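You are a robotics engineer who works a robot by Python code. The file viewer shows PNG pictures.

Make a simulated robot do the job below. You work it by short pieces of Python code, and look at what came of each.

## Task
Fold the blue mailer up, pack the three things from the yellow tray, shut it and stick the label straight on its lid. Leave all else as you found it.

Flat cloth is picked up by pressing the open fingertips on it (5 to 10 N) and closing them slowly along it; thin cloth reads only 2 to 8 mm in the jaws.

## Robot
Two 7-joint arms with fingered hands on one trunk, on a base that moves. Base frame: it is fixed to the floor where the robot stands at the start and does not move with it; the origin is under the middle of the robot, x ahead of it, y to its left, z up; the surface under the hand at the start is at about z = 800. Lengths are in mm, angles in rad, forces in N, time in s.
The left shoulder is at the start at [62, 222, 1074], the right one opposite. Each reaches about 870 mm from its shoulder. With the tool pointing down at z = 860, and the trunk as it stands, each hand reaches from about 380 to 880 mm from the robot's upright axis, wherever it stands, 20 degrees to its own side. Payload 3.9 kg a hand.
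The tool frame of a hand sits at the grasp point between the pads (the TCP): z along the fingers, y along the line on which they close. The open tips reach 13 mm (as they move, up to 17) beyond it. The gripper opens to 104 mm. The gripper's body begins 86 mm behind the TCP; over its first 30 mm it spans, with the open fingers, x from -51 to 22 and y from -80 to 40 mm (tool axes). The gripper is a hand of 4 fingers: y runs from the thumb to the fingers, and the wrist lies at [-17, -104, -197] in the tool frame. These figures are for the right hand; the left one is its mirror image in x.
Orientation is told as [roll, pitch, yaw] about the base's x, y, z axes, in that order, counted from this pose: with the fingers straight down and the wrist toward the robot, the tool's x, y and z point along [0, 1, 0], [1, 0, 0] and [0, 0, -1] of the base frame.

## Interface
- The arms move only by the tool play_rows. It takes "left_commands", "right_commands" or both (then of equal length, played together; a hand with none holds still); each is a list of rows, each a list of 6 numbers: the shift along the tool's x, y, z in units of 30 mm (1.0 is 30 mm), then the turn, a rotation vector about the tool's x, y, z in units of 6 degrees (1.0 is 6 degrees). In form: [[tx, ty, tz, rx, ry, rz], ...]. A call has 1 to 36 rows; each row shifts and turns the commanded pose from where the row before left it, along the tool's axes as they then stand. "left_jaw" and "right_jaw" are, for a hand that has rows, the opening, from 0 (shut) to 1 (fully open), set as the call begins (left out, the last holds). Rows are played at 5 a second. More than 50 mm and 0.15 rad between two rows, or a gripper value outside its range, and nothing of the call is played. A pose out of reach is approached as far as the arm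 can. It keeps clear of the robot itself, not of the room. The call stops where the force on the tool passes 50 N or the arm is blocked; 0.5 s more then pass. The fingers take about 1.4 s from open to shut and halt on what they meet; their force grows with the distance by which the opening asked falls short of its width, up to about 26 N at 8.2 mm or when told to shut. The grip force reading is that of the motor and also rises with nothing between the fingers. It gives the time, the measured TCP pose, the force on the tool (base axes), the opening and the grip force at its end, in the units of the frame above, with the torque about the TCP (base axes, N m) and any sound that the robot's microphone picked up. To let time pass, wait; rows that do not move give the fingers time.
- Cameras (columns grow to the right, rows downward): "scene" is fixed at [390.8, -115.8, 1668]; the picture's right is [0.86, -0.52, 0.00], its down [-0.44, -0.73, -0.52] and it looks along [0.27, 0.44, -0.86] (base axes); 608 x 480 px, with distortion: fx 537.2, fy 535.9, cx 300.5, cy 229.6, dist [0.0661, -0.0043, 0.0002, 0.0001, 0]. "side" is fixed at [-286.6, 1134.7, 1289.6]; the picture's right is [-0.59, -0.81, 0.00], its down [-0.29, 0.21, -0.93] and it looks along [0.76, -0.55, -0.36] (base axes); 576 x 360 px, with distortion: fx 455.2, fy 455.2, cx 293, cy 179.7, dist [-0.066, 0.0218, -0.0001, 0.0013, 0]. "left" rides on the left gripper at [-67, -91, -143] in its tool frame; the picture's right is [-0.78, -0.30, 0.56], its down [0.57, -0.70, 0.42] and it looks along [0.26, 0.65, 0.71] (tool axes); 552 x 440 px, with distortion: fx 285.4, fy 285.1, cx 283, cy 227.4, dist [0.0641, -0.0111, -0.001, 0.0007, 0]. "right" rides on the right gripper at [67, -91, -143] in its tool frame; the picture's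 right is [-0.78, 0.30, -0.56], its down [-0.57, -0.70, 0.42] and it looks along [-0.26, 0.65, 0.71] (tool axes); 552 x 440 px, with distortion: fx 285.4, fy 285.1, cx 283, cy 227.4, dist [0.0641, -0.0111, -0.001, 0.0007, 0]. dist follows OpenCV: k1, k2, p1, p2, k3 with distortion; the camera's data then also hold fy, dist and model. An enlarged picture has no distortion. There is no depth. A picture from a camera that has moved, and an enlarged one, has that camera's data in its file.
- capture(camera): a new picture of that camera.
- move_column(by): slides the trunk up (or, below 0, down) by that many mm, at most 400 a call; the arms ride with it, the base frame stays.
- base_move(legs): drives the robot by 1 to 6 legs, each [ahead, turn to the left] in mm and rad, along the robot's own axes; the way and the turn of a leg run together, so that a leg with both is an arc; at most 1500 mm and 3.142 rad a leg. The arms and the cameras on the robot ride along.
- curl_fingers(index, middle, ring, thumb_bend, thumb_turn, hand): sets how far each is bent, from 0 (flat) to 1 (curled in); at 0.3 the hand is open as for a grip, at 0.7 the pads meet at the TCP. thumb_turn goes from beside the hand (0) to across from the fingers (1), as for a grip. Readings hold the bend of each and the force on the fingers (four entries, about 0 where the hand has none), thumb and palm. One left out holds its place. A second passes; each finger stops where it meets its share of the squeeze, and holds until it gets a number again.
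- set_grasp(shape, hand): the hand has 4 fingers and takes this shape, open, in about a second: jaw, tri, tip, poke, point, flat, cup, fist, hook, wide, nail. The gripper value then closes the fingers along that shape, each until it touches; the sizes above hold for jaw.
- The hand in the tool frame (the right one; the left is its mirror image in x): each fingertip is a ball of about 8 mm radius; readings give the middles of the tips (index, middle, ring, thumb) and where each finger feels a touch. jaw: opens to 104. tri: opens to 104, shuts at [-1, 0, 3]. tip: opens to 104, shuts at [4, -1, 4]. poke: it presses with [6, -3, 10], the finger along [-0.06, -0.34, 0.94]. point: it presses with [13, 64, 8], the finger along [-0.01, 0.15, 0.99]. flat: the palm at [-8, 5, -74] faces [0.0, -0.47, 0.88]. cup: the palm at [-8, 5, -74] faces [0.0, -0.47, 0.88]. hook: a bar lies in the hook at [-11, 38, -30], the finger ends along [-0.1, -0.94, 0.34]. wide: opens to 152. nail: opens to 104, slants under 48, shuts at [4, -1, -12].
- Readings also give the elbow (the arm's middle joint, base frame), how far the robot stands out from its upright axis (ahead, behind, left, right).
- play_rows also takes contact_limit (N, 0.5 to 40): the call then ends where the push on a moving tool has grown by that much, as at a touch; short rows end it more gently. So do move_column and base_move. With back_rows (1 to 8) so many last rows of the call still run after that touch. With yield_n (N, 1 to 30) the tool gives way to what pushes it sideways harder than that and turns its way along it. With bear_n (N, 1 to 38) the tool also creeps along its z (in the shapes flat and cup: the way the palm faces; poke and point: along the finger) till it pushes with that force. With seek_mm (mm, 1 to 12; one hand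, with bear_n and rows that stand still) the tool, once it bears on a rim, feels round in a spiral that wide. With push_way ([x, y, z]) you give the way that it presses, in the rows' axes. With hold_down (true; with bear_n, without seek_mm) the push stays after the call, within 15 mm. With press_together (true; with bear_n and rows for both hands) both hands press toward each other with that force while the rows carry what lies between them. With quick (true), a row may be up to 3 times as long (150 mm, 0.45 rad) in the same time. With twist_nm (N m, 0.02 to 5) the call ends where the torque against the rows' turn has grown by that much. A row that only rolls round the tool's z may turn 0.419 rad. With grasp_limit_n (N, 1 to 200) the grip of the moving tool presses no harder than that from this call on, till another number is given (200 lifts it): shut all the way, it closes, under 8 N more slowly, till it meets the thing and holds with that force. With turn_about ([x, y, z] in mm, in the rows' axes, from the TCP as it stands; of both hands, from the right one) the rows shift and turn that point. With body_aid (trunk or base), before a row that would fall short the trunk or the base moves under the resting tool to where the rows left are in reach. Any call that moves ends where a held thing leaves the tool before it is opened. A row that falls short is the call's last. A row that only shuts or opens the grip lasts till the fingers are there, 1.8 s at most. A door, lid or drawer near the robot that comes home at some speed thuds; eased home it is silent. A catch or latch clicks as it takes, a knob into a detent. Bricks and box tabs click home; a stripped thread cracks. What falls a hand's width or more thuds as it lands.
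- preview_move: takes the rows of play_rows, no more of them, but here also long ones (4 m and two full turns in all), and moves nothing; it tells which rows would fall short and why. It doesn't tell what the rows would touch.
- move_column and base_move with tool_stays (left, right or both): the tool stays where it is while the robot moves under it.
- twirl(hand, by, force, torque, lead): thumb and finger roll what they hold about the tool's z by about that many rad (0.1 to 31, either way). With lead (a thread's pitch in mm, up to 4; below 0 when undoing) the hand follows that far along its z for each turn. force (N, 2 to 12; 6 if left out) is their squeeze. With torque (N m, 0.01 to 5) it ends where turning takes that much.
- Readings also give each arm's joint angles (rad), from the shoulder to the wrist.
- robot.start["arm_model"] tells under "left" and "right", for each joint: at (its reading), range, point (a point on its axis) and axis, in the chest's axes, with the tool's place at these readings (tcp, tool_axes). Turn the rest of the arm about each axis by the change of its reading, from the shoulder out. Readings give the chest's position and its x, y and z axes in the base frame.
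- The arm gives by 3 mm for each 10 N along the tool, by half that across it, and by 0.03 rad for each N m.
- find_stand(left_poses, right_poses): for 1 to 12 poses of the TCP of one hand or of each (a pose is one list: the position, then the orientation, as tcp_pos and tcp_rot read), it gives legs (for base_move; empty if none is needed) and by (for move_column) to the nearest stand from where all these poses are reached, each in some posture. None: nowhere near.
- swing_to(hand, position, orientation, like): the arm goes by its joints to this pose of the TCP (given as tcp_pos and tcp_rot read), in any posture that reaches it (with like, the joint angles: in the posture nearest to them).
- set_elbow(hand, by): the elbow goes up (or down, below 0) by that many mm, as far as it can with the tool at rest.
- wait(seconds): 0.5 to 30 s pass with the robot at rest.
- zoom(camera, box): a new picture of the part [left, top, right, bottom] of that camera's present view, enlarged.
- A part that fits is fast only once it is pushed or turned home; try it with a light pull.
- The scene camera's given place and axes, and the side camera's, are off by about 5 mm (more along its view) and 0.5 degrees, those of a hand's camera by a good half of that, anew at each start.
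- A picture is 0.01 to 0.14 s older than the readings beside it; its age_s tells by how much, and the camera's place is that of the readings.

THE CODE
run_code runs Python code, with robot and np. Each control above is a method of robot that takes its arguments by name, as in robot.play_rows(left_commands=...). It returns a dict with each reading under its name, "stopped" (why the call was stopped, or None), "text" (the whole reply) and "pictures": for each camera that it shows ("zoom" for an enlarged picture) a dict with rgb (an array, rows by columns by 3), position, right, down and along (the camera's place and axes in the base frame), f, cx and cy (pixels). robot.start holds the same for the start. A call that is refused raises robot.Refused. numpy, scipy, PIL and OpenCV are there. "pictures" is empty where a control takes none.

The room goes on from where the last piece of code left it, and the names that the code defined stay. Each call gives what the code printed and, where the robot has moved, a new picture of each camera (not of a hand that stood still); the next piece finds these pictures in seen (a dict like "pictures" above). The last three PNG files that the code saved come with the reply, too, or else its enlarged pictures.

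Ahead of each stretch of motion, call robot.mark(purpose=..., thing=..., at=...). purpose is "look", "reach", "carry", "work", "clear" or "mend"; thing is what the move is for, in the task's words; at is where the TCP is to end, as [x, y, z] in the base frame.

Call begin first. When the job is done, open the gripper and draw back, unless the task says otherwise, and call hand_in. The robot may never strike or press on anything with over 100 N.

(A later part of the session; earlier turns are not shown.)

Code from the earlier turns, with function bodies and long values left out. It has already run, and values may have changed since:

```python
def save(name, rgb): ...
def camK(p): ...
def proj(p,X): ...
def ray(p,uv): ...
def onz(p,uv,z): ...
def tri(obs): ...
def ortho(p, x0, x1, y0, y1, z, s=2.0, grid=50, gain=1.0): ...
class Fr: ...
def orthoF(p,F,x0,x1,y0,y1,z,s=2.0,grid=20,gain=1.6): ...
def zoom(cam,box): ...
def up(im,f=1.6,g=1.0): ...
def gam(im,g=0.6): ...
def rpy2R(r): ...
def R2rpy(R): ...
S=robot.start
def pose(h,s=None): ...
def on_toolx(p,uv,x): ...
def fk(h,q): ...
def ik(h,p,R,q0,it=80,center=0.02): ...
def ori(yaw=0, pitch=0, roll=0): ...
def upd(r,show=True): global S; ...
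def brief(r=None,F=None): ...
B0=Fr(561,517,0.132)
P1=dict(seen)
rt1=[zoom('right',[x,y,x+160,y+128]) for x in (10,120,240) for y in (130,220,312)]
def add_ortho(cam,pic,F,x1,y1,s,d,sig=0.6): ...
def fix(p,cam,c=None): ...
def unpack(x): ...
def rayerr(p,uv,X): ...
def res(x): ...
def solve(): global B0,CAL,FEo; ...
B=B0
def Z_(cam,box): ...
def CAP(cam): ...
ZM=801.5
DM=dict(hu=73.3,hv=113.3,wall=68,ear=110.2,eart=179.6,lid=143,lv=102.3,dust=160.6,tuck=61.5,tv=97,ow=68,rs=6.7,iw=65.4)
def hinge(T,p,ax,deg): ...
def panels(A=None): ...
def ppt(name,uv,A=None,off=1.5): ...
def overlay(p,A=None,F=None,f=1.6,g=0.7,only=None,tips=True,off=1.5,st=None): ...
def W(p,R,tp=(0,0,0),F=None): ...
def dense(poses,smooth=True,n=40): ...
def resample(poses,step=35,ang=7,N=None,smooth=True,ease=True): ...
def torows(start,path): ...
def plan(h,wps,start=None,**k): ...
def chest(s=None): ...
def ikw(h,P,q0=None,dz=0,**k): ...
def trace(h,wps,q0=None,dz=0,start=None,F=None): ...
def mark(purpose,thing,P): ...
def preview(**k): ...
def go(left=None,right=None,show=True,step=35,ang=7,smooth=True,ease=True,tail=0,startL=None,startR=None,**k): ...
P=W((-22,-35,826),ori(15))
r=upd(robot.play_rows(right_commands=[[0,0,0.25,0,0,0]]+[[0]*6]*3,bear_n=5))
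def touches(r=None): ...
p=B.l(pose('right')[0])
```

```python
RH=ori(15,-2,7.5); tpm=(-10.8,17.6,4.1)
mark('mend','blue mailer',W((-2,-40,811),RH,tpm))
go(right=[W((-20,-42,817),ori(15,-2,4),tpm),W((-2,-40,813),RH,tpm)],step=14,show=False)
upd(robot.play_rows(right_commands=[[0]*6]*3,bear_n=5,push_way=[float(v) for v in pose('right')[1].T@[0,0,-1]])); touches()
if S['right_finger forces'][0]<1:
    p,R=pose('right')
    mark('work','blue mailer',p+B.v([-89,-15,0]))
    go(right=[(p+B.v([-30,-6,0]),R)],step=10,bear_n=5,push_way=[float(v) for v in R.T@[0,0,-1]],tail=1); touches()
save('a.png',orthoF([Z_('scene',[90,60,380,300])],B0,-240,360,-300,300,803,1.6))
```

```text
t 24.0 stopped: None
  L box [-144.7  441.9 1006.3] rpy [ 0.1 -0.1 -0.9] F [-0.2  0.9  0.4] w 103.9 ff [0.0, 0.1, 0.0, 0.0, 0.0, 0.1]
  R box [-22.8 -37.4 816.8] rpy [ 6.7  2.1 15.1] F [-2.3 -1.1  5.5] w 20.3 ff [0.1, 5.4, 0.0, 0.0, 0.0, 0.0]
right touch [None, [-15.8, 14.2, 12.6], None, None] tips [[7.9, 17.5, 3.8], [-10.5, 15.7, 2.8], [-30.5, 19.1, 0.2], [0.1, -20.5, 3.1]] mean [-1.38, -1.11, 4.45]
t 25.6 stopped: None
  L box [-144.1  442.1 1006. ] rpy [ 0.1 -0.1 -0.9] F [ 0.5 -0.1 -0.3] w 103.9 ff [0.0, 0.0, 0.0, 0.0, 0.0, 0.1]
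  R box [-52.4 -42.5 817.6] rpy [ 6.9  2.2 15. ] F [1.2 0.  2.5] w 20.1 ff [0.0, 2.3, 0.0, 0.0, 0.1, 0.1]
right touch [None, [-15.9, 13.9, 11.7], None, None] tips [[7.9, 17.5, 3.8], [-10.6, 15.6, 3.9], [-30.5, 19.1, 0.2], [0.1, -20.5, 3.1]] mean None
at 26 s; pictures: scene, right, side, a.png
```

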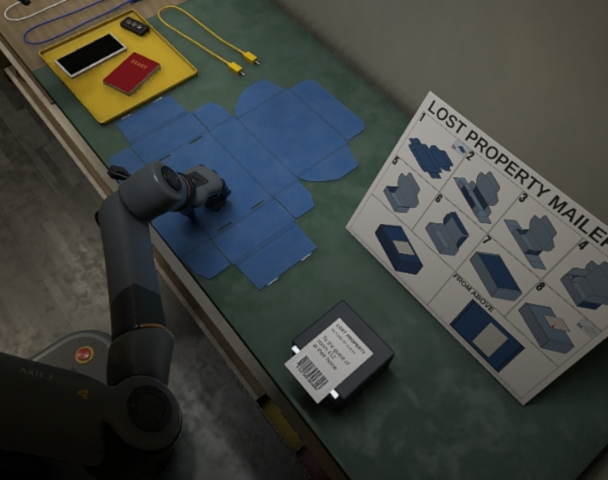

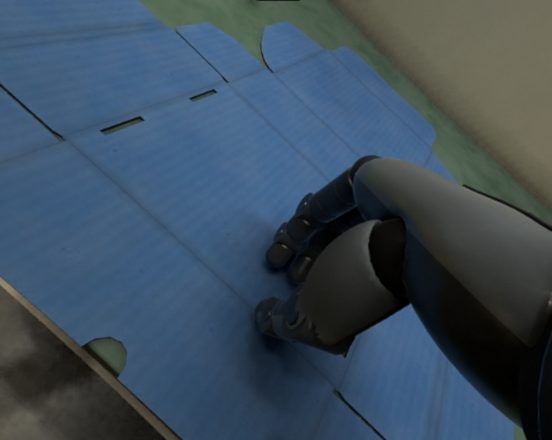

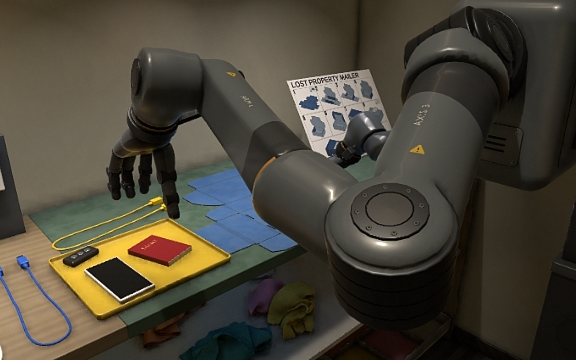

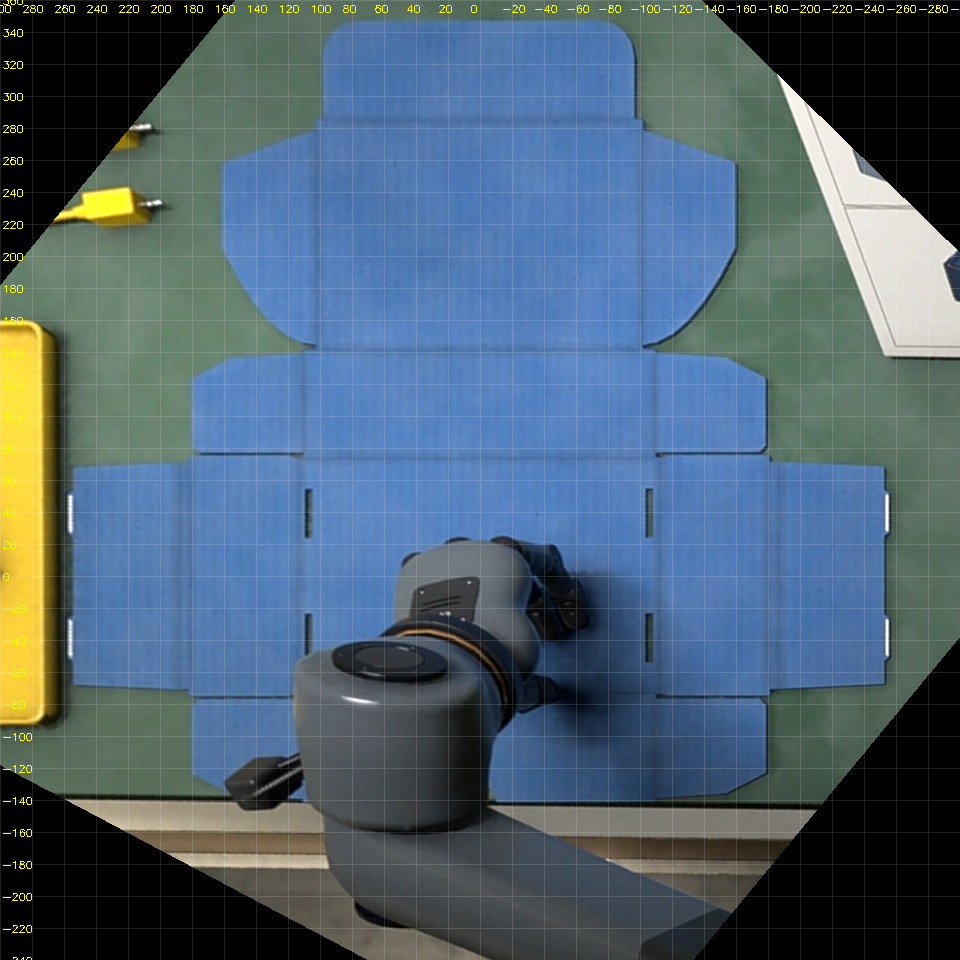

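```python
RF=Fr(9.1,434.6,0.131)
ps=fix(P1['scene'],'scene')
for z in (0,150,250,350):
    print(z,[np.round(RF.l(onz(ps,uv,z))[:2]) for uv in [(100,332),(135,365),(168,420),(160,455),(100,478),(50,340)]])
save('a.png',gam(up(P1['scene']['rgb'][280:480,0:260],4)))
save('b.png',gam(up(Z_('scene',[150,150,251,230])['rgb'],1.8)))
save('c.png',overlay(Z_('right',[230,190,350,350]),f=2.2,only=[]))
```

```text
0 [array([184., 285.]), array([217., 119.]), array([211., -88.]), array([ 144., -156.]), array([ -14., -102.]), array([ 49., 360.])]
150 [array([194., 206.]), array([224.,  55.]), array([ 219., -134.]), array([ 158., -196.]), array([  14., -147.]), array([ 72., 274.])]
250 [array([201., 153.]), array([229.,  12.]), array([ 225., -165.]), array([ 168., -223.]), array([  33., -177.]), array([ 87., 217.])]
350 [array([208., 100.]), array([234., -31.]), array([ 230., -195.]), array([ 177., -250.]), array([  51., -207.]), array([102., 159.])]
at 26 s; pictures: a.png, b.png, c.png
```

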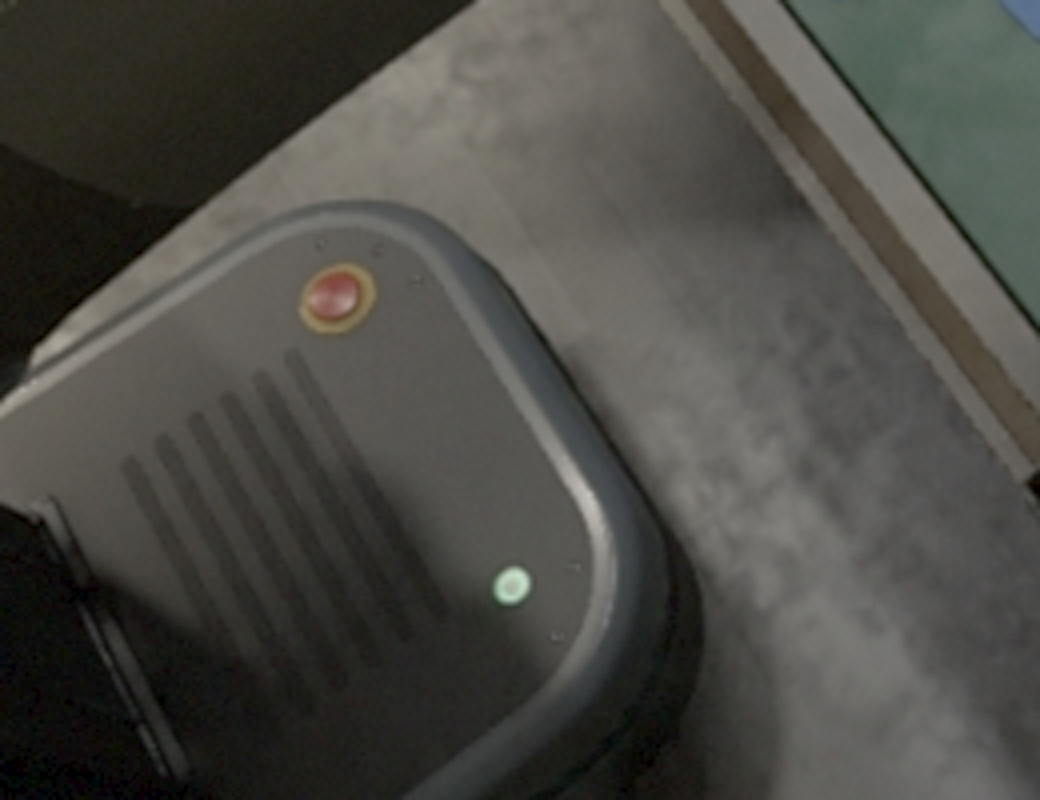

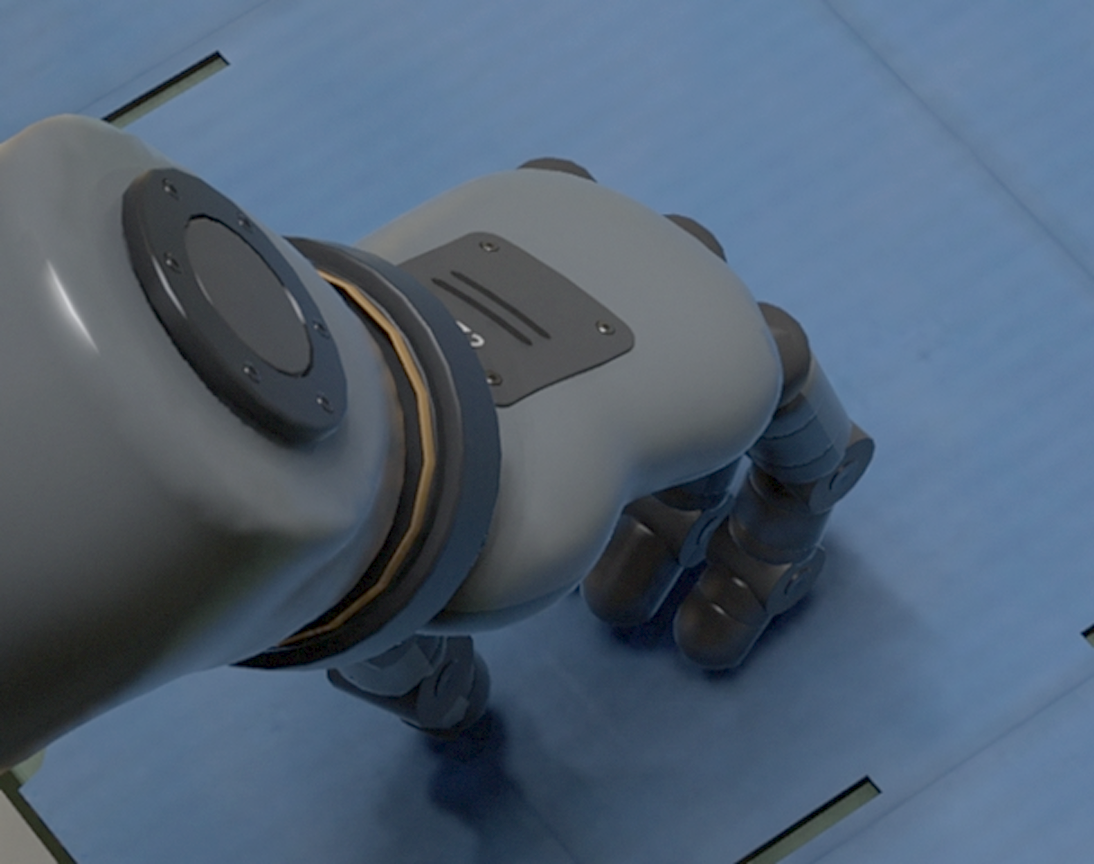

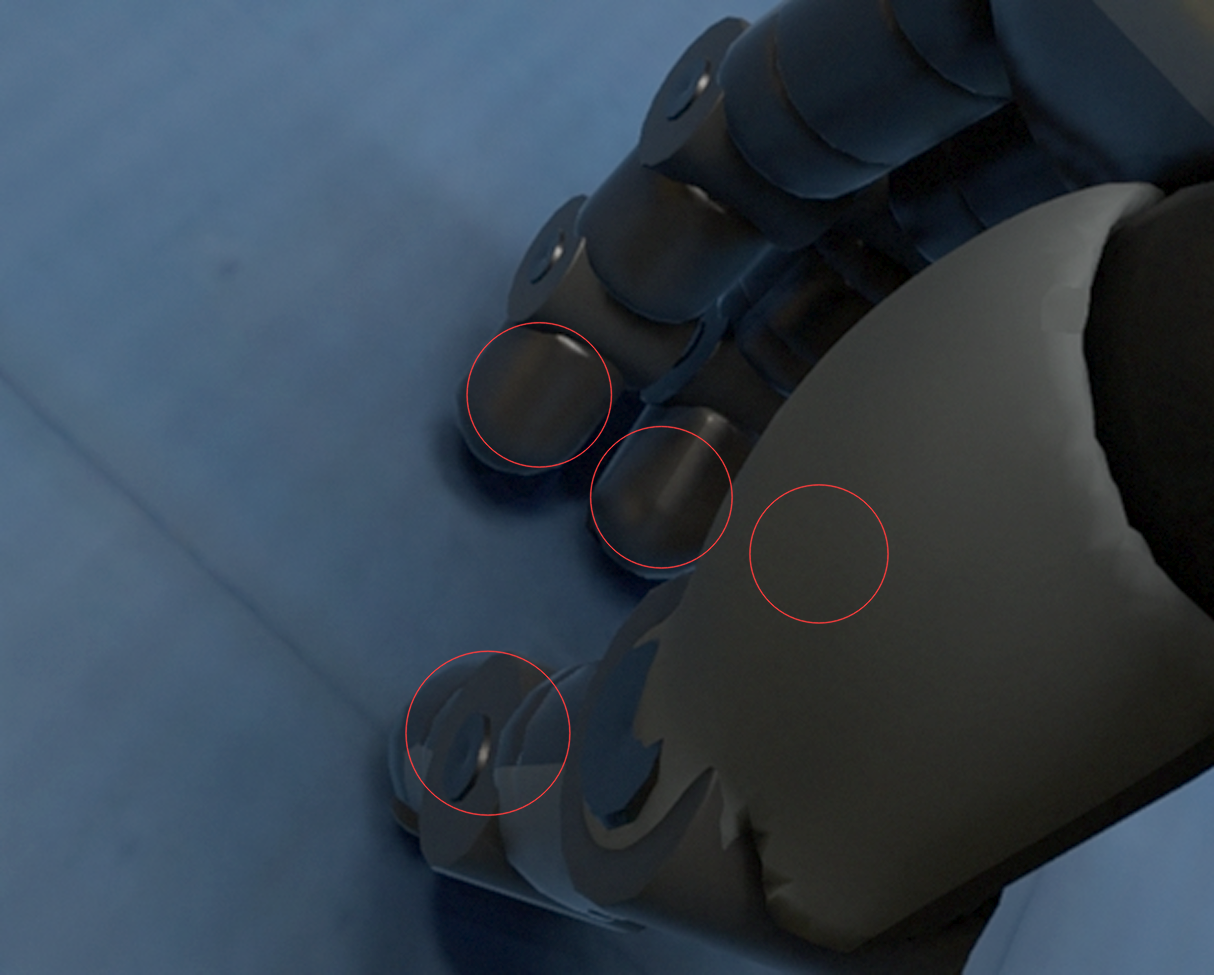

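```python
save('a.png',orthoF([Z_('right',[0,270,200,440])],B0,-170,-110,-40,80,801,8,grid=10,gain=1.8))
save('b.png',orthoF([fix(t,'right') for t in rt1],B0,-170,-110,40,200,801,6,grid=10,gain=1.8))
mark('reach','blue mailer',W((-160,70,785),ori(-30,12),(12,105,-19)))
upd(robot.set_grasp(shape='flat',hand='left')); print(S['left_fingertips'],S['left_bend'])
save('c.png',overlay(Z_('side',[70,90,230,220]),f=2,only=[]))
```

```text
t 26.5 stopped: None
  L box [-145.   443.  1006.8] rpy [ 0.1 -0.1 -0.9] F [ 0.3  0.9 -0.8] w 0.4 ff [0.0, 0.0, 0.1, 0.0, 0.2, 0.1]
  R box [-52.7 -42.2 818.2] rpy [ 6.9  2.4 15. ] F [0.4 0.2 1.6] w 20.3 ff [0.0, 1.7, 0.0, 0.0, 0.1, 0.0]
[[-16.4, 94.4, -22.6], [11.2, 103.1, -16.8], [38.8, 93.0, -19.3], [-48.0, 52.0, -46.5]] [0.01, 0.02, 0.04, 0.35, 0.03]
at 26 s; pictures: scene, left, side, a.png, b.png, c.png
```

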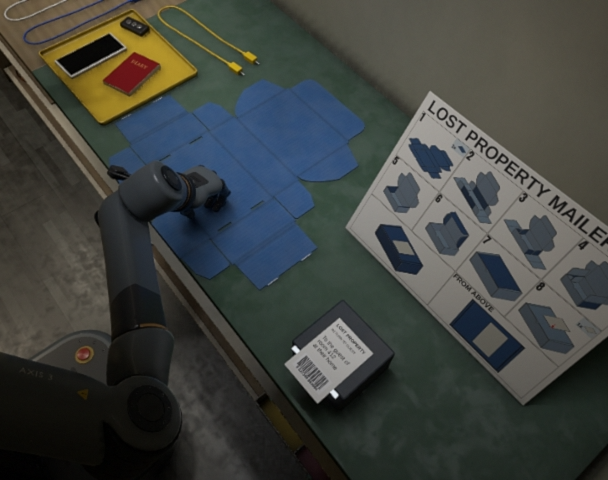

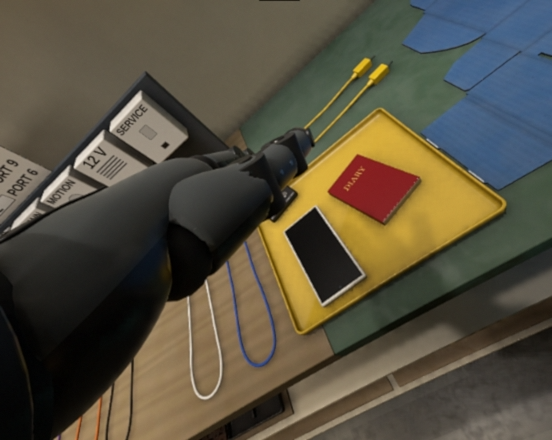

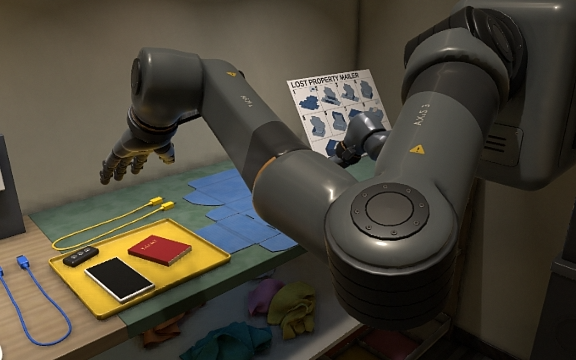

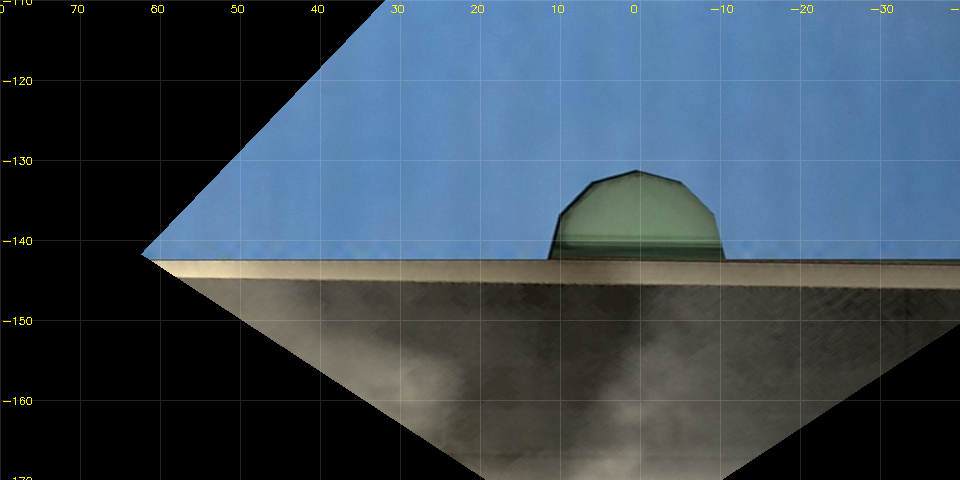

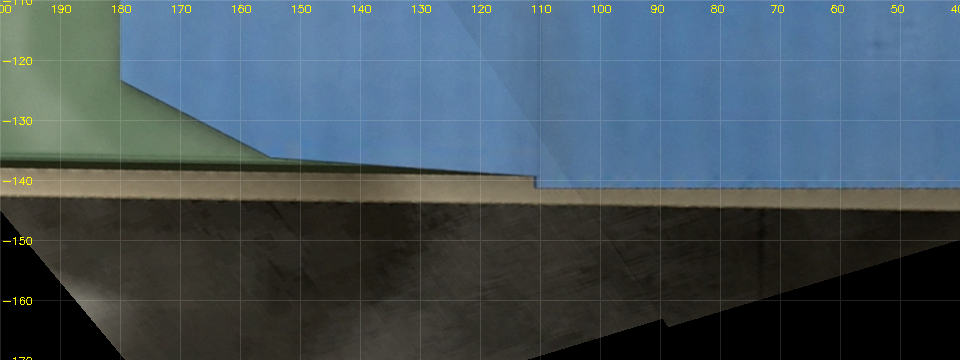

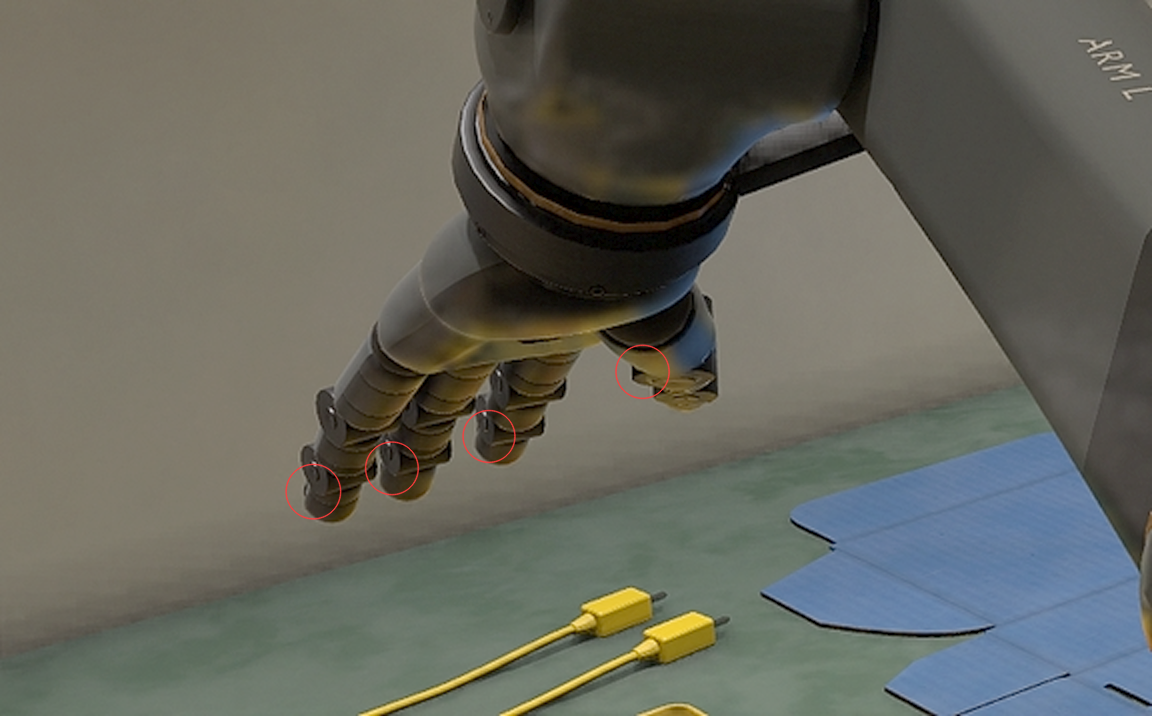

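```python
TM=(11.2,104,-18)   # left middle tip, flat
RLf=ori(-12,22)
Lw=[W((-185,150,845),ori(-10,16),TM),W((-172,70,793),RLf,TM),W((-160,65,788),RLf,TM)]
RH=ori(80,-0.5,1.5)
Rw=[W((-45,-42,828),ori(25,-1,5)),W((-10,-42,828),ori(72,-0.5,2)),W((-6,-42,819),RH)]
trace('left',Lw); trace('right',Rw)
go(left=Lw,right=Rw,dry=True)
```

```text
q [-1.    0.48 -0.56  2.29 -0.84 -0.38  0.89] err 0 0.00 elbow [-733.  313. 1074.] wrist [-430.  199.  959.]
  q [-0.75  0.43 -0.69  1.92 -1.48 -0.38  1.57] err 0 0.00 elbow [-681.  312. 1016.] wrist [-425.  130.  880.]
  q [-0.59  0.54 -0.81  1.9  -1.36 -0.54  1.59] err 0 0.00 elbow [-641.  346. 1003.] wrist [-413.  125.  875.]
  q [ 0.6   0.8  -1.13  1.95  0.44 -0.96  0.92] err 0 0.00 elbow [-327. -397. 1057.] wrist [-122. -115. 1024.]
  q [ 0.85  0.78 -1.12  1.68  1.36 -0.83 -0.37] err 0 0.00 elbow [-274. -379. 1102.] wrist [ -19. -147. 1025.]
  q [ 0.84  0.72 -1.07  1.58  1.46 -0.91 -0.61] err 0 0.00 elbow [-270. -364. 1092.] wrist [  -2. -147. 1016.]
left hand would fall short: row 3, 4, 5, 6, 7, 8, 9, 10, 11, 12, 13 (row 3: joint 1, 4 at its end (1 is at the shoulder); short by 29.0 mm and 0.017 rad; another posture of the arm reaches the last pose; with body_aid the robot looks for a place from which the rows are in reach)
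left fingertips at the last pose, as now bent (base frame): [[381.0, 529.0, 789.0], [393.0, 555.0, 788.0], [384.0, 583.0, 786.0], [331.0, 500.0, 795.0]]
right fingertips at the last pose, as now bent (base frame): [[553.0, 491.0, 814.0], [572.0, 490.0, 813.0], [592.0, 491.0, 817.0], [560.0, 453.0, 815.0]]
at 26 s; pictures: scene, side
```

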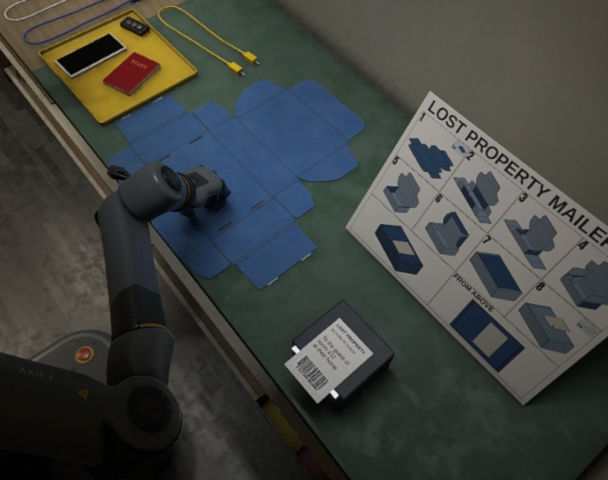

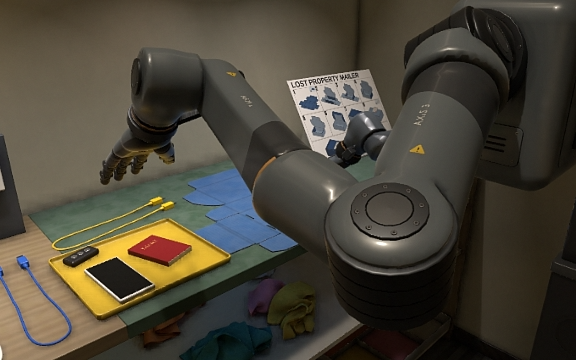

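```python
TR=(38.8,93.5,-20)   # left ring tip, flat
RLf=ori(-40,20,2)
Lw=[W((-100,340,905),ori(-20,6),TR),W((-170,165,825),ori(-38,16,1),TR),W((-167,85,792),RLf,TR),W((-158,76,788),RLf,TR)]
trace('left',Lw)
go(left=Lw,right=Rw,dry=True)
HU=DM['hu']
def farc(th,r,v,off=10): 
    t=np.radians(th); return (-HU-r*np.cos(t)-off*np.sin(t),v,ZM+r*np.sin(t)-off*np.cos(t))
trace('left',[W(farc(45,54,70),ori(-40,16,2),TR),W(farc(100,54,66),ori(-40,10,2),TR)],start=Lw[-1],q0=trace('left',Lw))
```

```text
q [-0.73  0.62  0.2   2.48  0.8  -0.96 -0.17] err 0 0.00 elbow [-661.  384. 1045.] wrist [-310.  393. 1060.]
  q [-0.85  0.7  -0.34  2.38  0.57 -0.42 -0.41] err 0 0.00 elbow [-687.  383. 1069.] wrist [-374.  292.  940.]
  q [-0.72  0.56 -0.59  2.19  0.22 -0.29 -0.25] err 0 0.00 elbow [-669.  349. 1025.] wrist [-374.  222.  889.]
  q [-0.67  0.56 -0.63  2.14  0.13 -0.29 -0.14] err 0 0.00 elbow [-657.  350. 1016.] wrist [-365.  213.  885.]
every row is in reach
left fingertips at the last pose, as now bent (base frame): [[365.0, 519.0, 789.0], [388.0, 537.0, 789.0], [393.0, 566.0, 788.0], [308.0, 516.0, 797.0]]
right fingertips at the last pose, as now bent (base frame): [[553.0, 492.0, 814.0], [572.0, 490.0, 813.0], [592.0, 492.0, 817.0], [560.0, 453.0, 815.0]]
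  q [-0.73  0.62  0.2   2.48  0.8  -0.96 -0.17] err 0 0.00 elbow [-661.  384. 1045.] wrist [-310.  393. 1060.]
  q [-0.85  0.7  -0.34  2.38  0.57 -0.42 -0.41] err 0 0.00 elbow [-687.  383. 1069.] wrist [-374.  292.  940.]
  q [-0.72  0.56 -0.59  2.19  0.22 -0.29 -0.25] err 0 0.00 elbow [-669.  349. 1025.] wrist [-374.  222.  889.]
  q [-0.67  0.56 -0.63  2.14  0.13 -0.29 -0.14] err 0 0.00 elbow [-657.  350. 1016.] wrist [-365.  213.  885.]
  q [-0.5   0.69 -0.68  2.26  0.01 -0.52  0.17] err 0 0.00 elbow [-606.  388. 1011.] wrist [-319.  202.  947.]
  q [-0.24  0.78 -0.71  2.31  0.13 -0.78  0.3 ] err 0 0.00 elbow [-531.  414. 1006.] wrist [-265.  189.  995.]
at 26 s; pictures: scene, side
```

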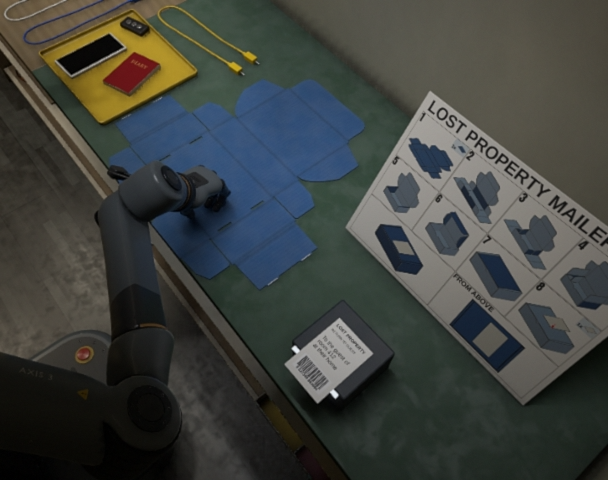

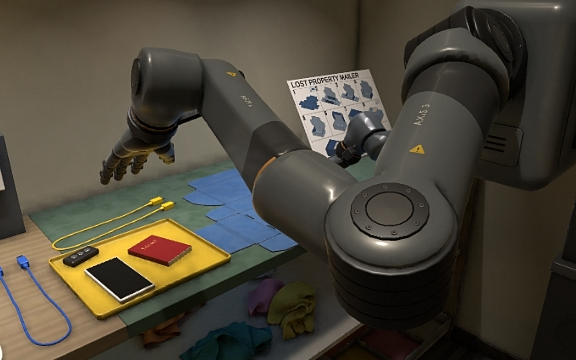

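```python
def down(h): return [float(v) for v in pose(h)[1].T@[0,0,-1]]
def tips(h,F=None,s=None):
    s=s or S; p,R=pose(h,s); return np.round((F or B).l(p+np.array(s[h+'_fingertips'])@R.T),1)
def hold(h,n=14,rows=3):
    return upd(robot.play_rows(**{h+'_commands':[[0]*6]*rows},bear_n=n,hold_down=True,push_way=down(h)))
mark('reach','blue mailer',Lw[-1])
go(left=Lw,right=Rw,step=38)
mark('work','blue mailer',W((-6,-42,815),RH))
hold('right',14); touches()
print(tips('left'),S['left_fingertips'],S['left_joint angles'])
save('a.png',overlay(Z_('scene',[90,130,220,233]),f=1.8))
save('b.png',overlay(CAP('left'),f=1.8))
```

```text
t 29.8 stopped: None
  L box [-243.1   95.6  737.9] rpy [  2.1 -19.9 -40. ] F [-0.4 -0.  -0.4] w 0.4 ff [0.0, 0.0, 0.1, 0.0, 0.1, 0.1]
  R box [ -6.9 -42.5 817.5] rpy [ 1.5  0.2 80. ] F [-0.2  0.2 -0.6] w 19.7 ff [0.0, 0.0, 0.0, 0.0, 0.1, 0.0]
t 30.8 stopped: None
  L box [-246.5   95.3  738.2] rpy [  2.1 -20.  -40. ] F [-0.6 -0.3 -0.8] w 0.4 ff [0.0, 0.0, 0.0, 0.0, 0.0, 0.1]
  R box [ -6.7 -40.1 814.5] rpy [ 1.3  0.5 80.2] F [-1.2 -1.5 14.9] w 21.0 ff [3.5, 0.3, 0.0, 0.1, 11.0, 0.0]
right touch [[9.1, 18.5, 12.4], None, None, [4.3, -23.0, 13.3]] tips [[7.9, 17.5, 3.8], [-11.0, 18.1, 4.1], [-30.5, 19.1, 0.2], [0.1, -20.5, 3.1]] mean [-1.2, -1.42, 10.57]
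[[-195.3   30.7  789.7]
 [-168.9   43.3  793. ]
 [-158.9   71.7  794.9]
 [-245.3   37.8  800.1]] [[-15.9, 93.4, -21.4], [10.6, 106.0, -19.4], [39.0, 96.7, -23.7], [-41.7, 56.7, -46.8]] [-0.731, 0.421, -0.552, 2.192, 0.361, -0.394, -0.48]
at 31 s; pictures: scene, right, left, side, a.png, b.png
```

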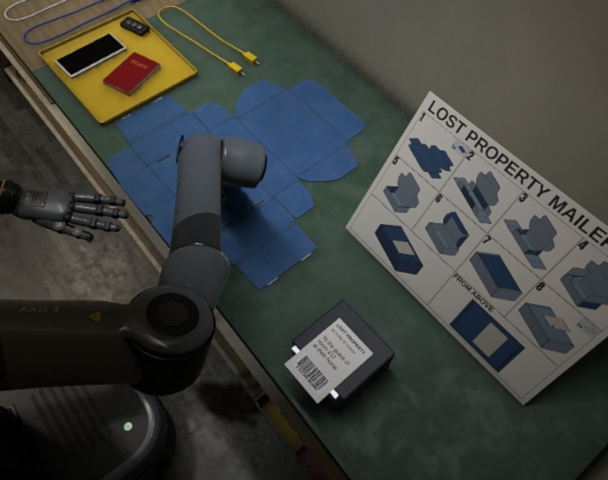

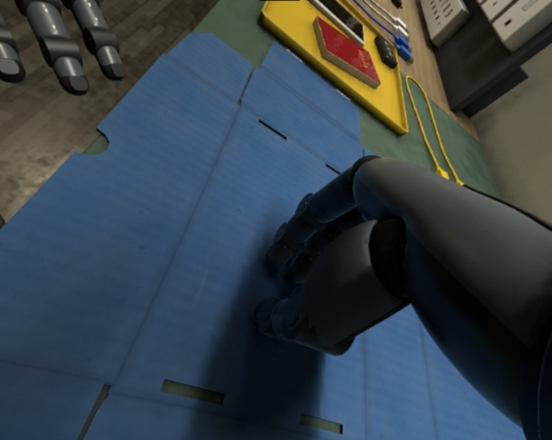

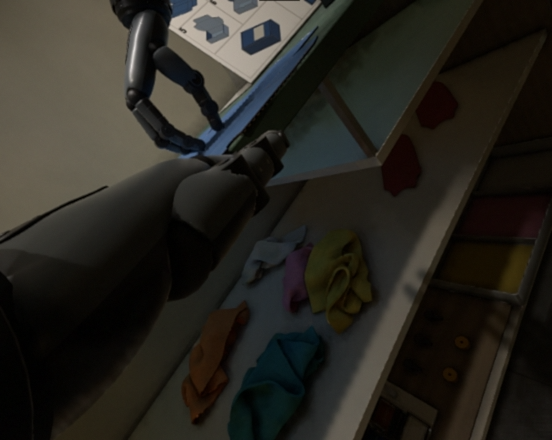

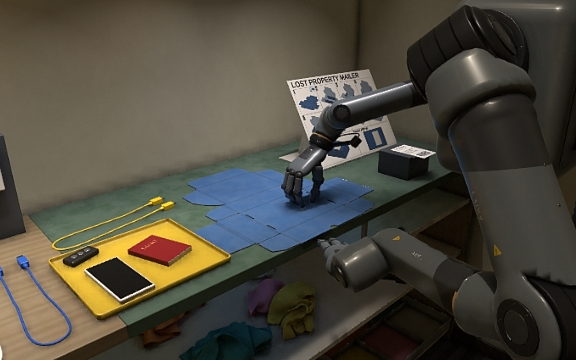

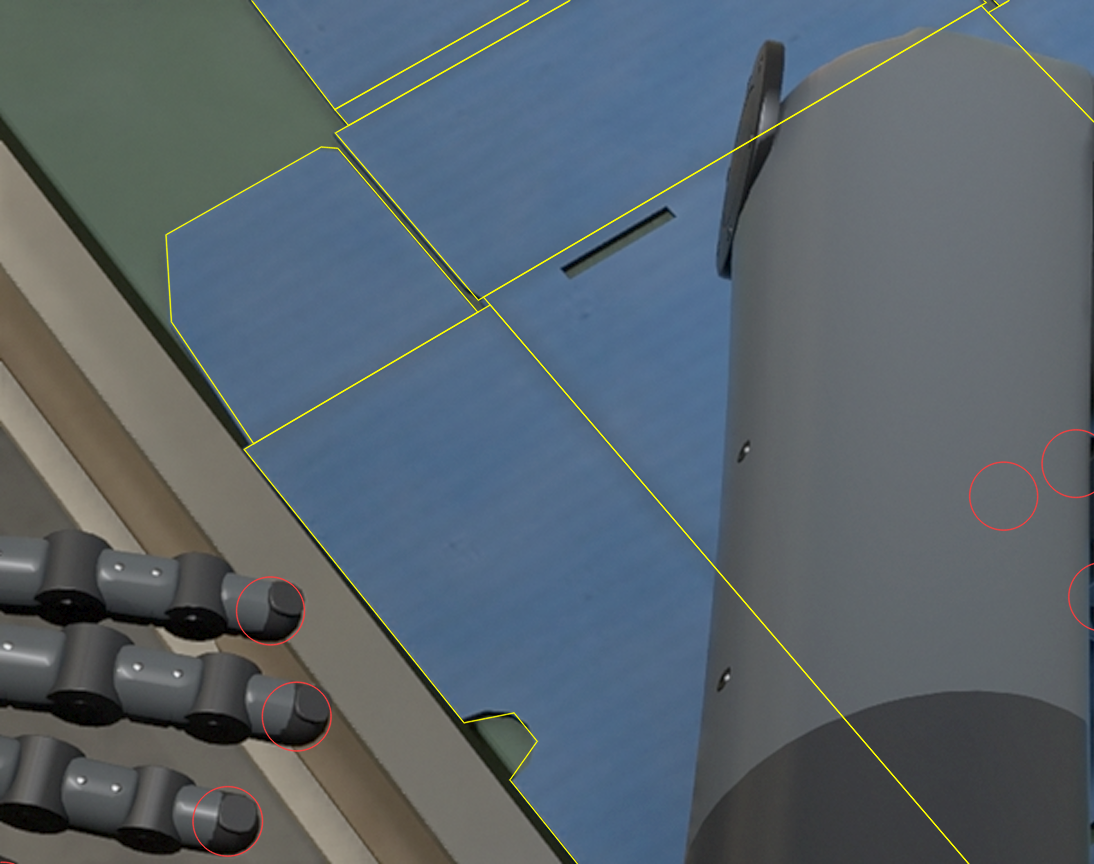

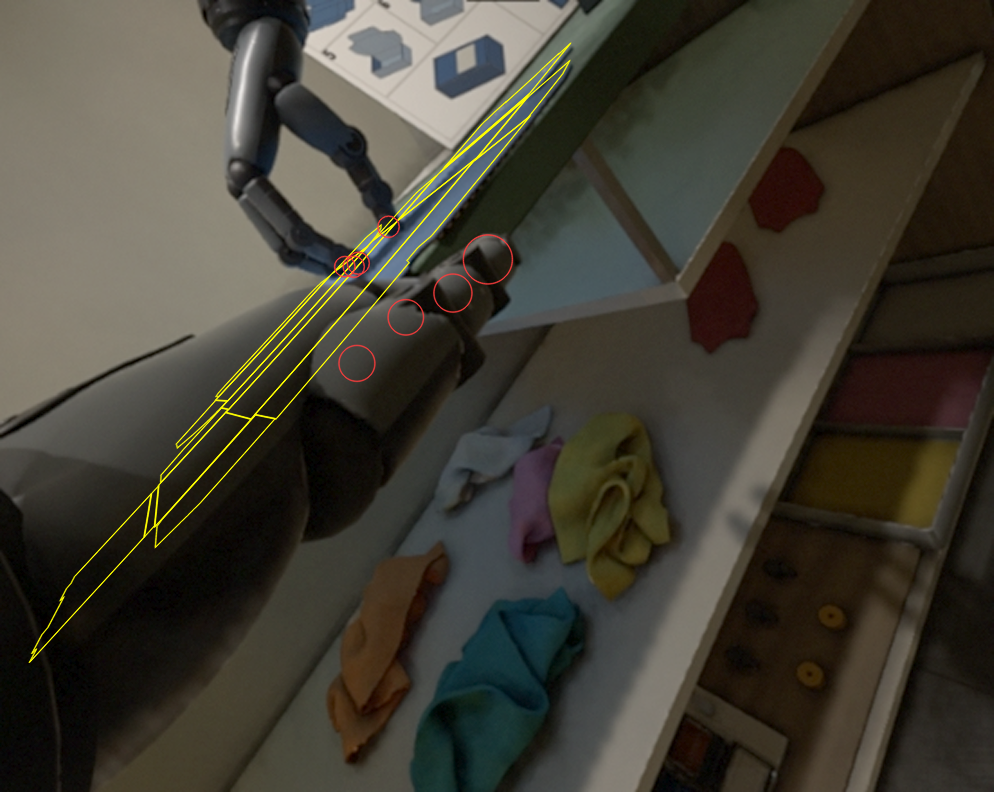

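```python
zr=Z_('right',[30,20,142,110]); zs=Z_('scene',[70,175,171,255]); zd=Z_('side',[290,215,386,275])
save('a.png',overlay(zr,f=2,only=['f'])); save('b.png',overlay(zs,f=2,only=['f'])); save('c.png',overlay(zd,f=2,only=['f']))
```

```text
at 31 s; pictures: a.png, b.png, c.png
```

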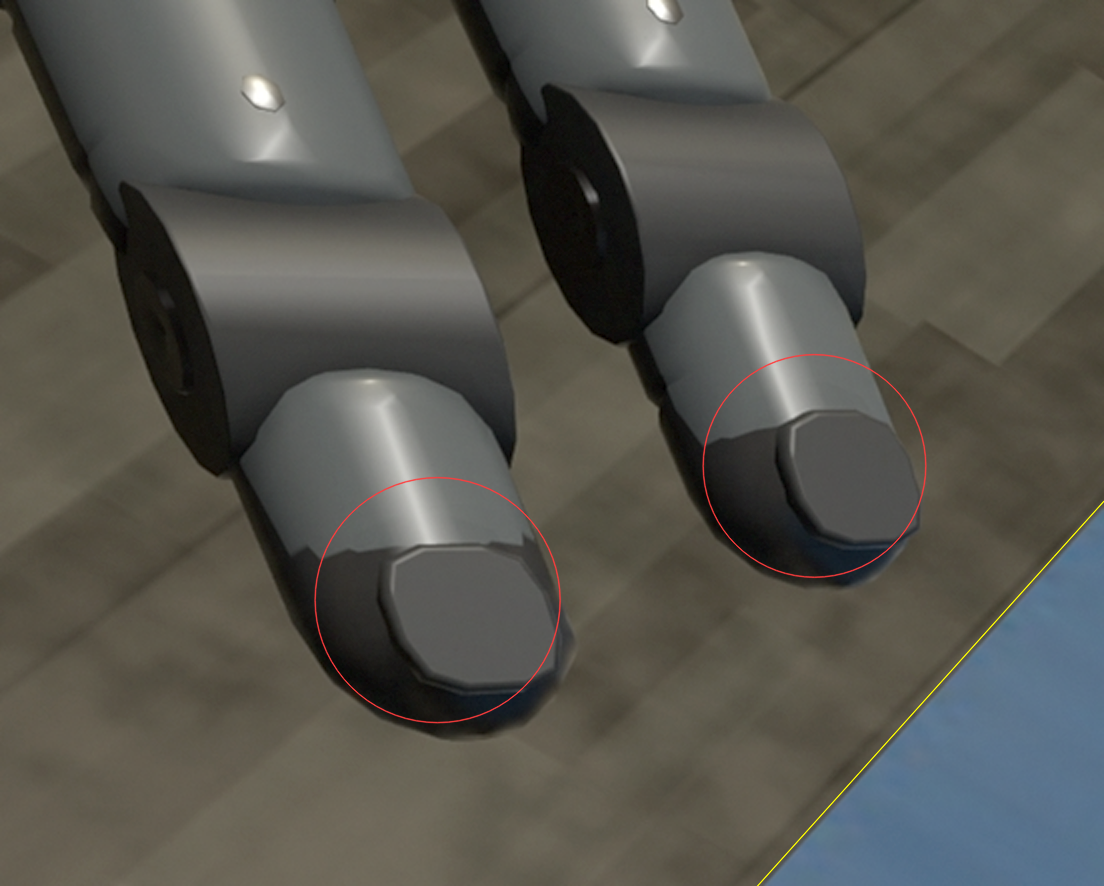

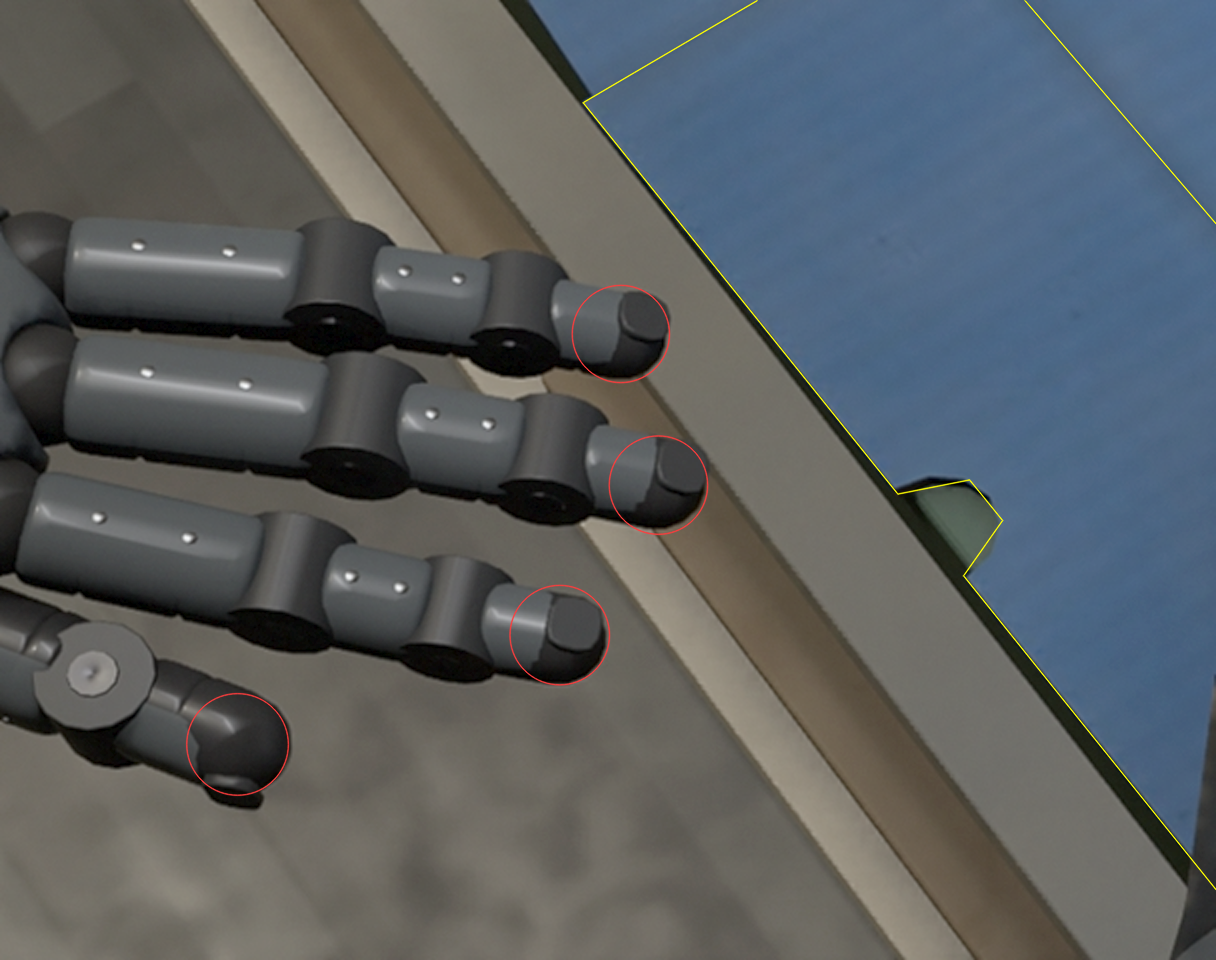

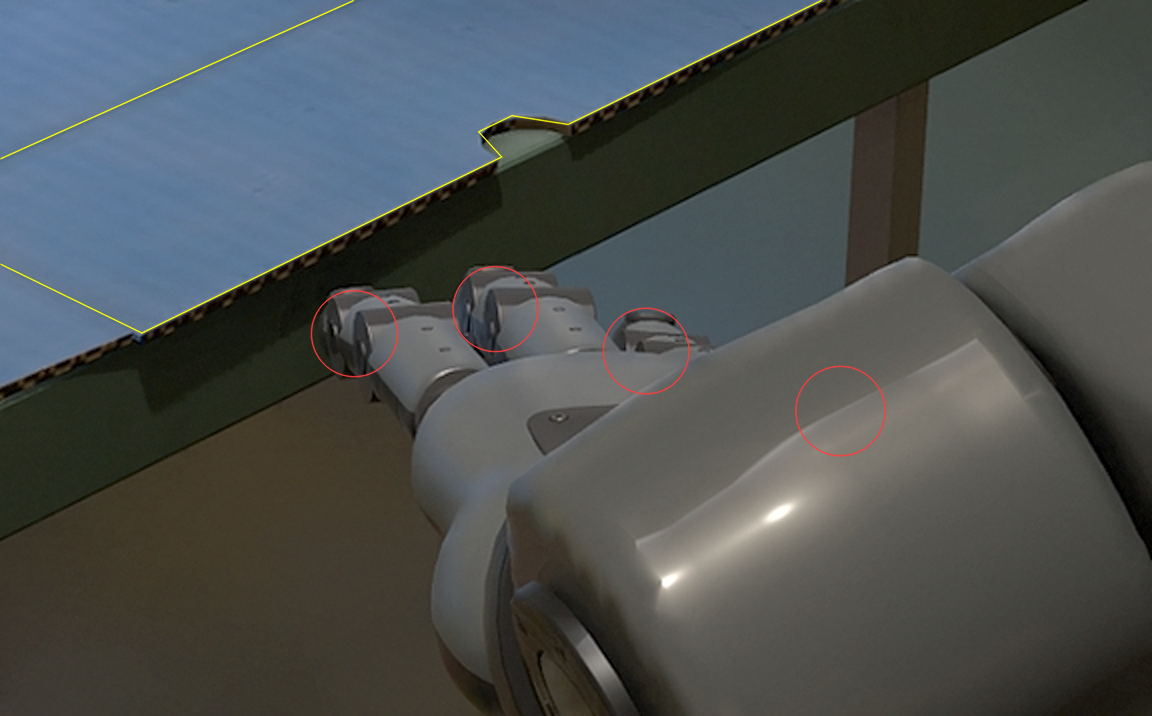

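```python
TR=tuple(S['left_fingertips'][2]); RLn=B.R.T@pose('left')[1]
mark('reach','blue mailer',W((-148,72,791),RLn,TR))
go(left=[W((-153,72,791),RLn,TR),W((-146,72,791),RLn,TR)],step=3,ease=False,contact_limit=1.5); touches(); print(tips('left'))
```

```text
t 32.6 stopped: stopped in row 5 (left hand): the force on the tool changed by as much as was asked; the commanded pose now lies on the row's line, as far along as the tool got
  L box [-234.1   95.8  735.2] rpy [  2.1 -20.  -40. ] F [ 0.5 -0.4  0.5] w 0.4 ff [0.0, 0.1, 0.0, 0.0, 0.0, 0.0]
  R box [ -6.4 -40.5 814.7] rpy [ 1.   0.3 80.1] F [-0.6 -2.3 15.7] w 20.1 ff [0.1, 3.5, 0.1, 0.1, 11.4, 0.0]
right touch [None, [-16.4, 14.8, 13.3], None, [4.0, -22.9, 13.1]] tips [[8.3, 18.5, 4.2], [-11.0, 18.1, 4.1], [-30.5, 19.1, 0.2], [0.1, -20.5, 3.1]] mean None
[[-182.9   31.2  786.7]
 [-156.5   43.7  790. ]
 [-146.5   72.2  791.9]
 [-232.9   38.2  797.1]]
at 33 s; pictures: scene, left, side
```

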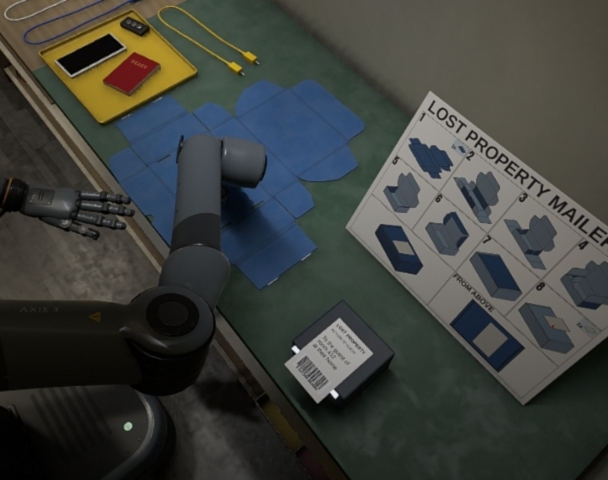

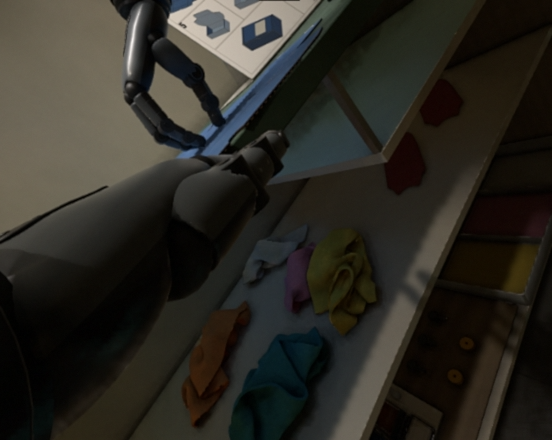

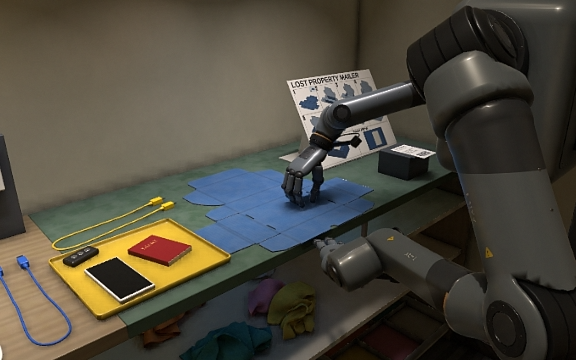

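```python
pts=[(-146.6,72,800),(-146,72,804),(-143.8,72,807.5),(-140,72,810),(-135,72,813),farc(30,57,72),farc(45,54,72)]
pit=[20,20,20,20,20,19,17]
Lw=[W(p,ori(-40,a,2),TR) for p,a in zip(pts,pit)]
mark('work','blue mailer',W(farc(100,54,70),ori(-40,10,2),TR))
go(left=Lw,step=4.5,ease=False,contact_limit=8,tail=3); touches(); print(tips('left'))
save('a.png',overlay(CAP('right'),dict(f=45),f=2)); save('b.png',overlay(Z_('side',[230,170,380,270]),dict(f=45),f=2))
```

```text
t 36.4 stopped: None
  L box [-208.5  100.7  776.1] rpy [  1.7 -16.7 -40. ] F [-2.4  1.5 -2.5] w 0.4 ff [0.1, 0.1, 4.0, 0.0, 0.0, 0.0]
  R box [ -4.7 -40.1 816.4] rpy [ 1.  -0.1 80.1] F [ 4.1  0.9 14.6] w 20.7 ff [1.2, 3.5, 0.0, 0.0, 9.9, 0.1]
left touch [None, None, [43.7, 103.1, -31.6], None] tips [[-15.9, 93.4, -21.4], [10.6, 106.0, -19.4], [38.2, 98.0, -27.2], [-40.2, 56.8, -47.1]] mean [-2.78, 0.17, -3.39]
right touch [[11.9, 19.4, 13.4], [-14.3, 16.4, 11.8], None, [5.0, -20.8, 13.0]] tips [[7.8, 17.9, 4.0], [-11.0, 18.1, 4.1], [-30.5, 19.1, 0.2], [0.6, -18.1, 2.9]] mean [3.42, 1.35, 14.57]
[[-155.2   34.4  822.9]
 [-128.7   46.7  825.4]
 [-118.8   74.2  831.3]
 [-203.7   42.4  836.4]]
at 36 s; pictures: scene, left, side, a.png, b.png
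```

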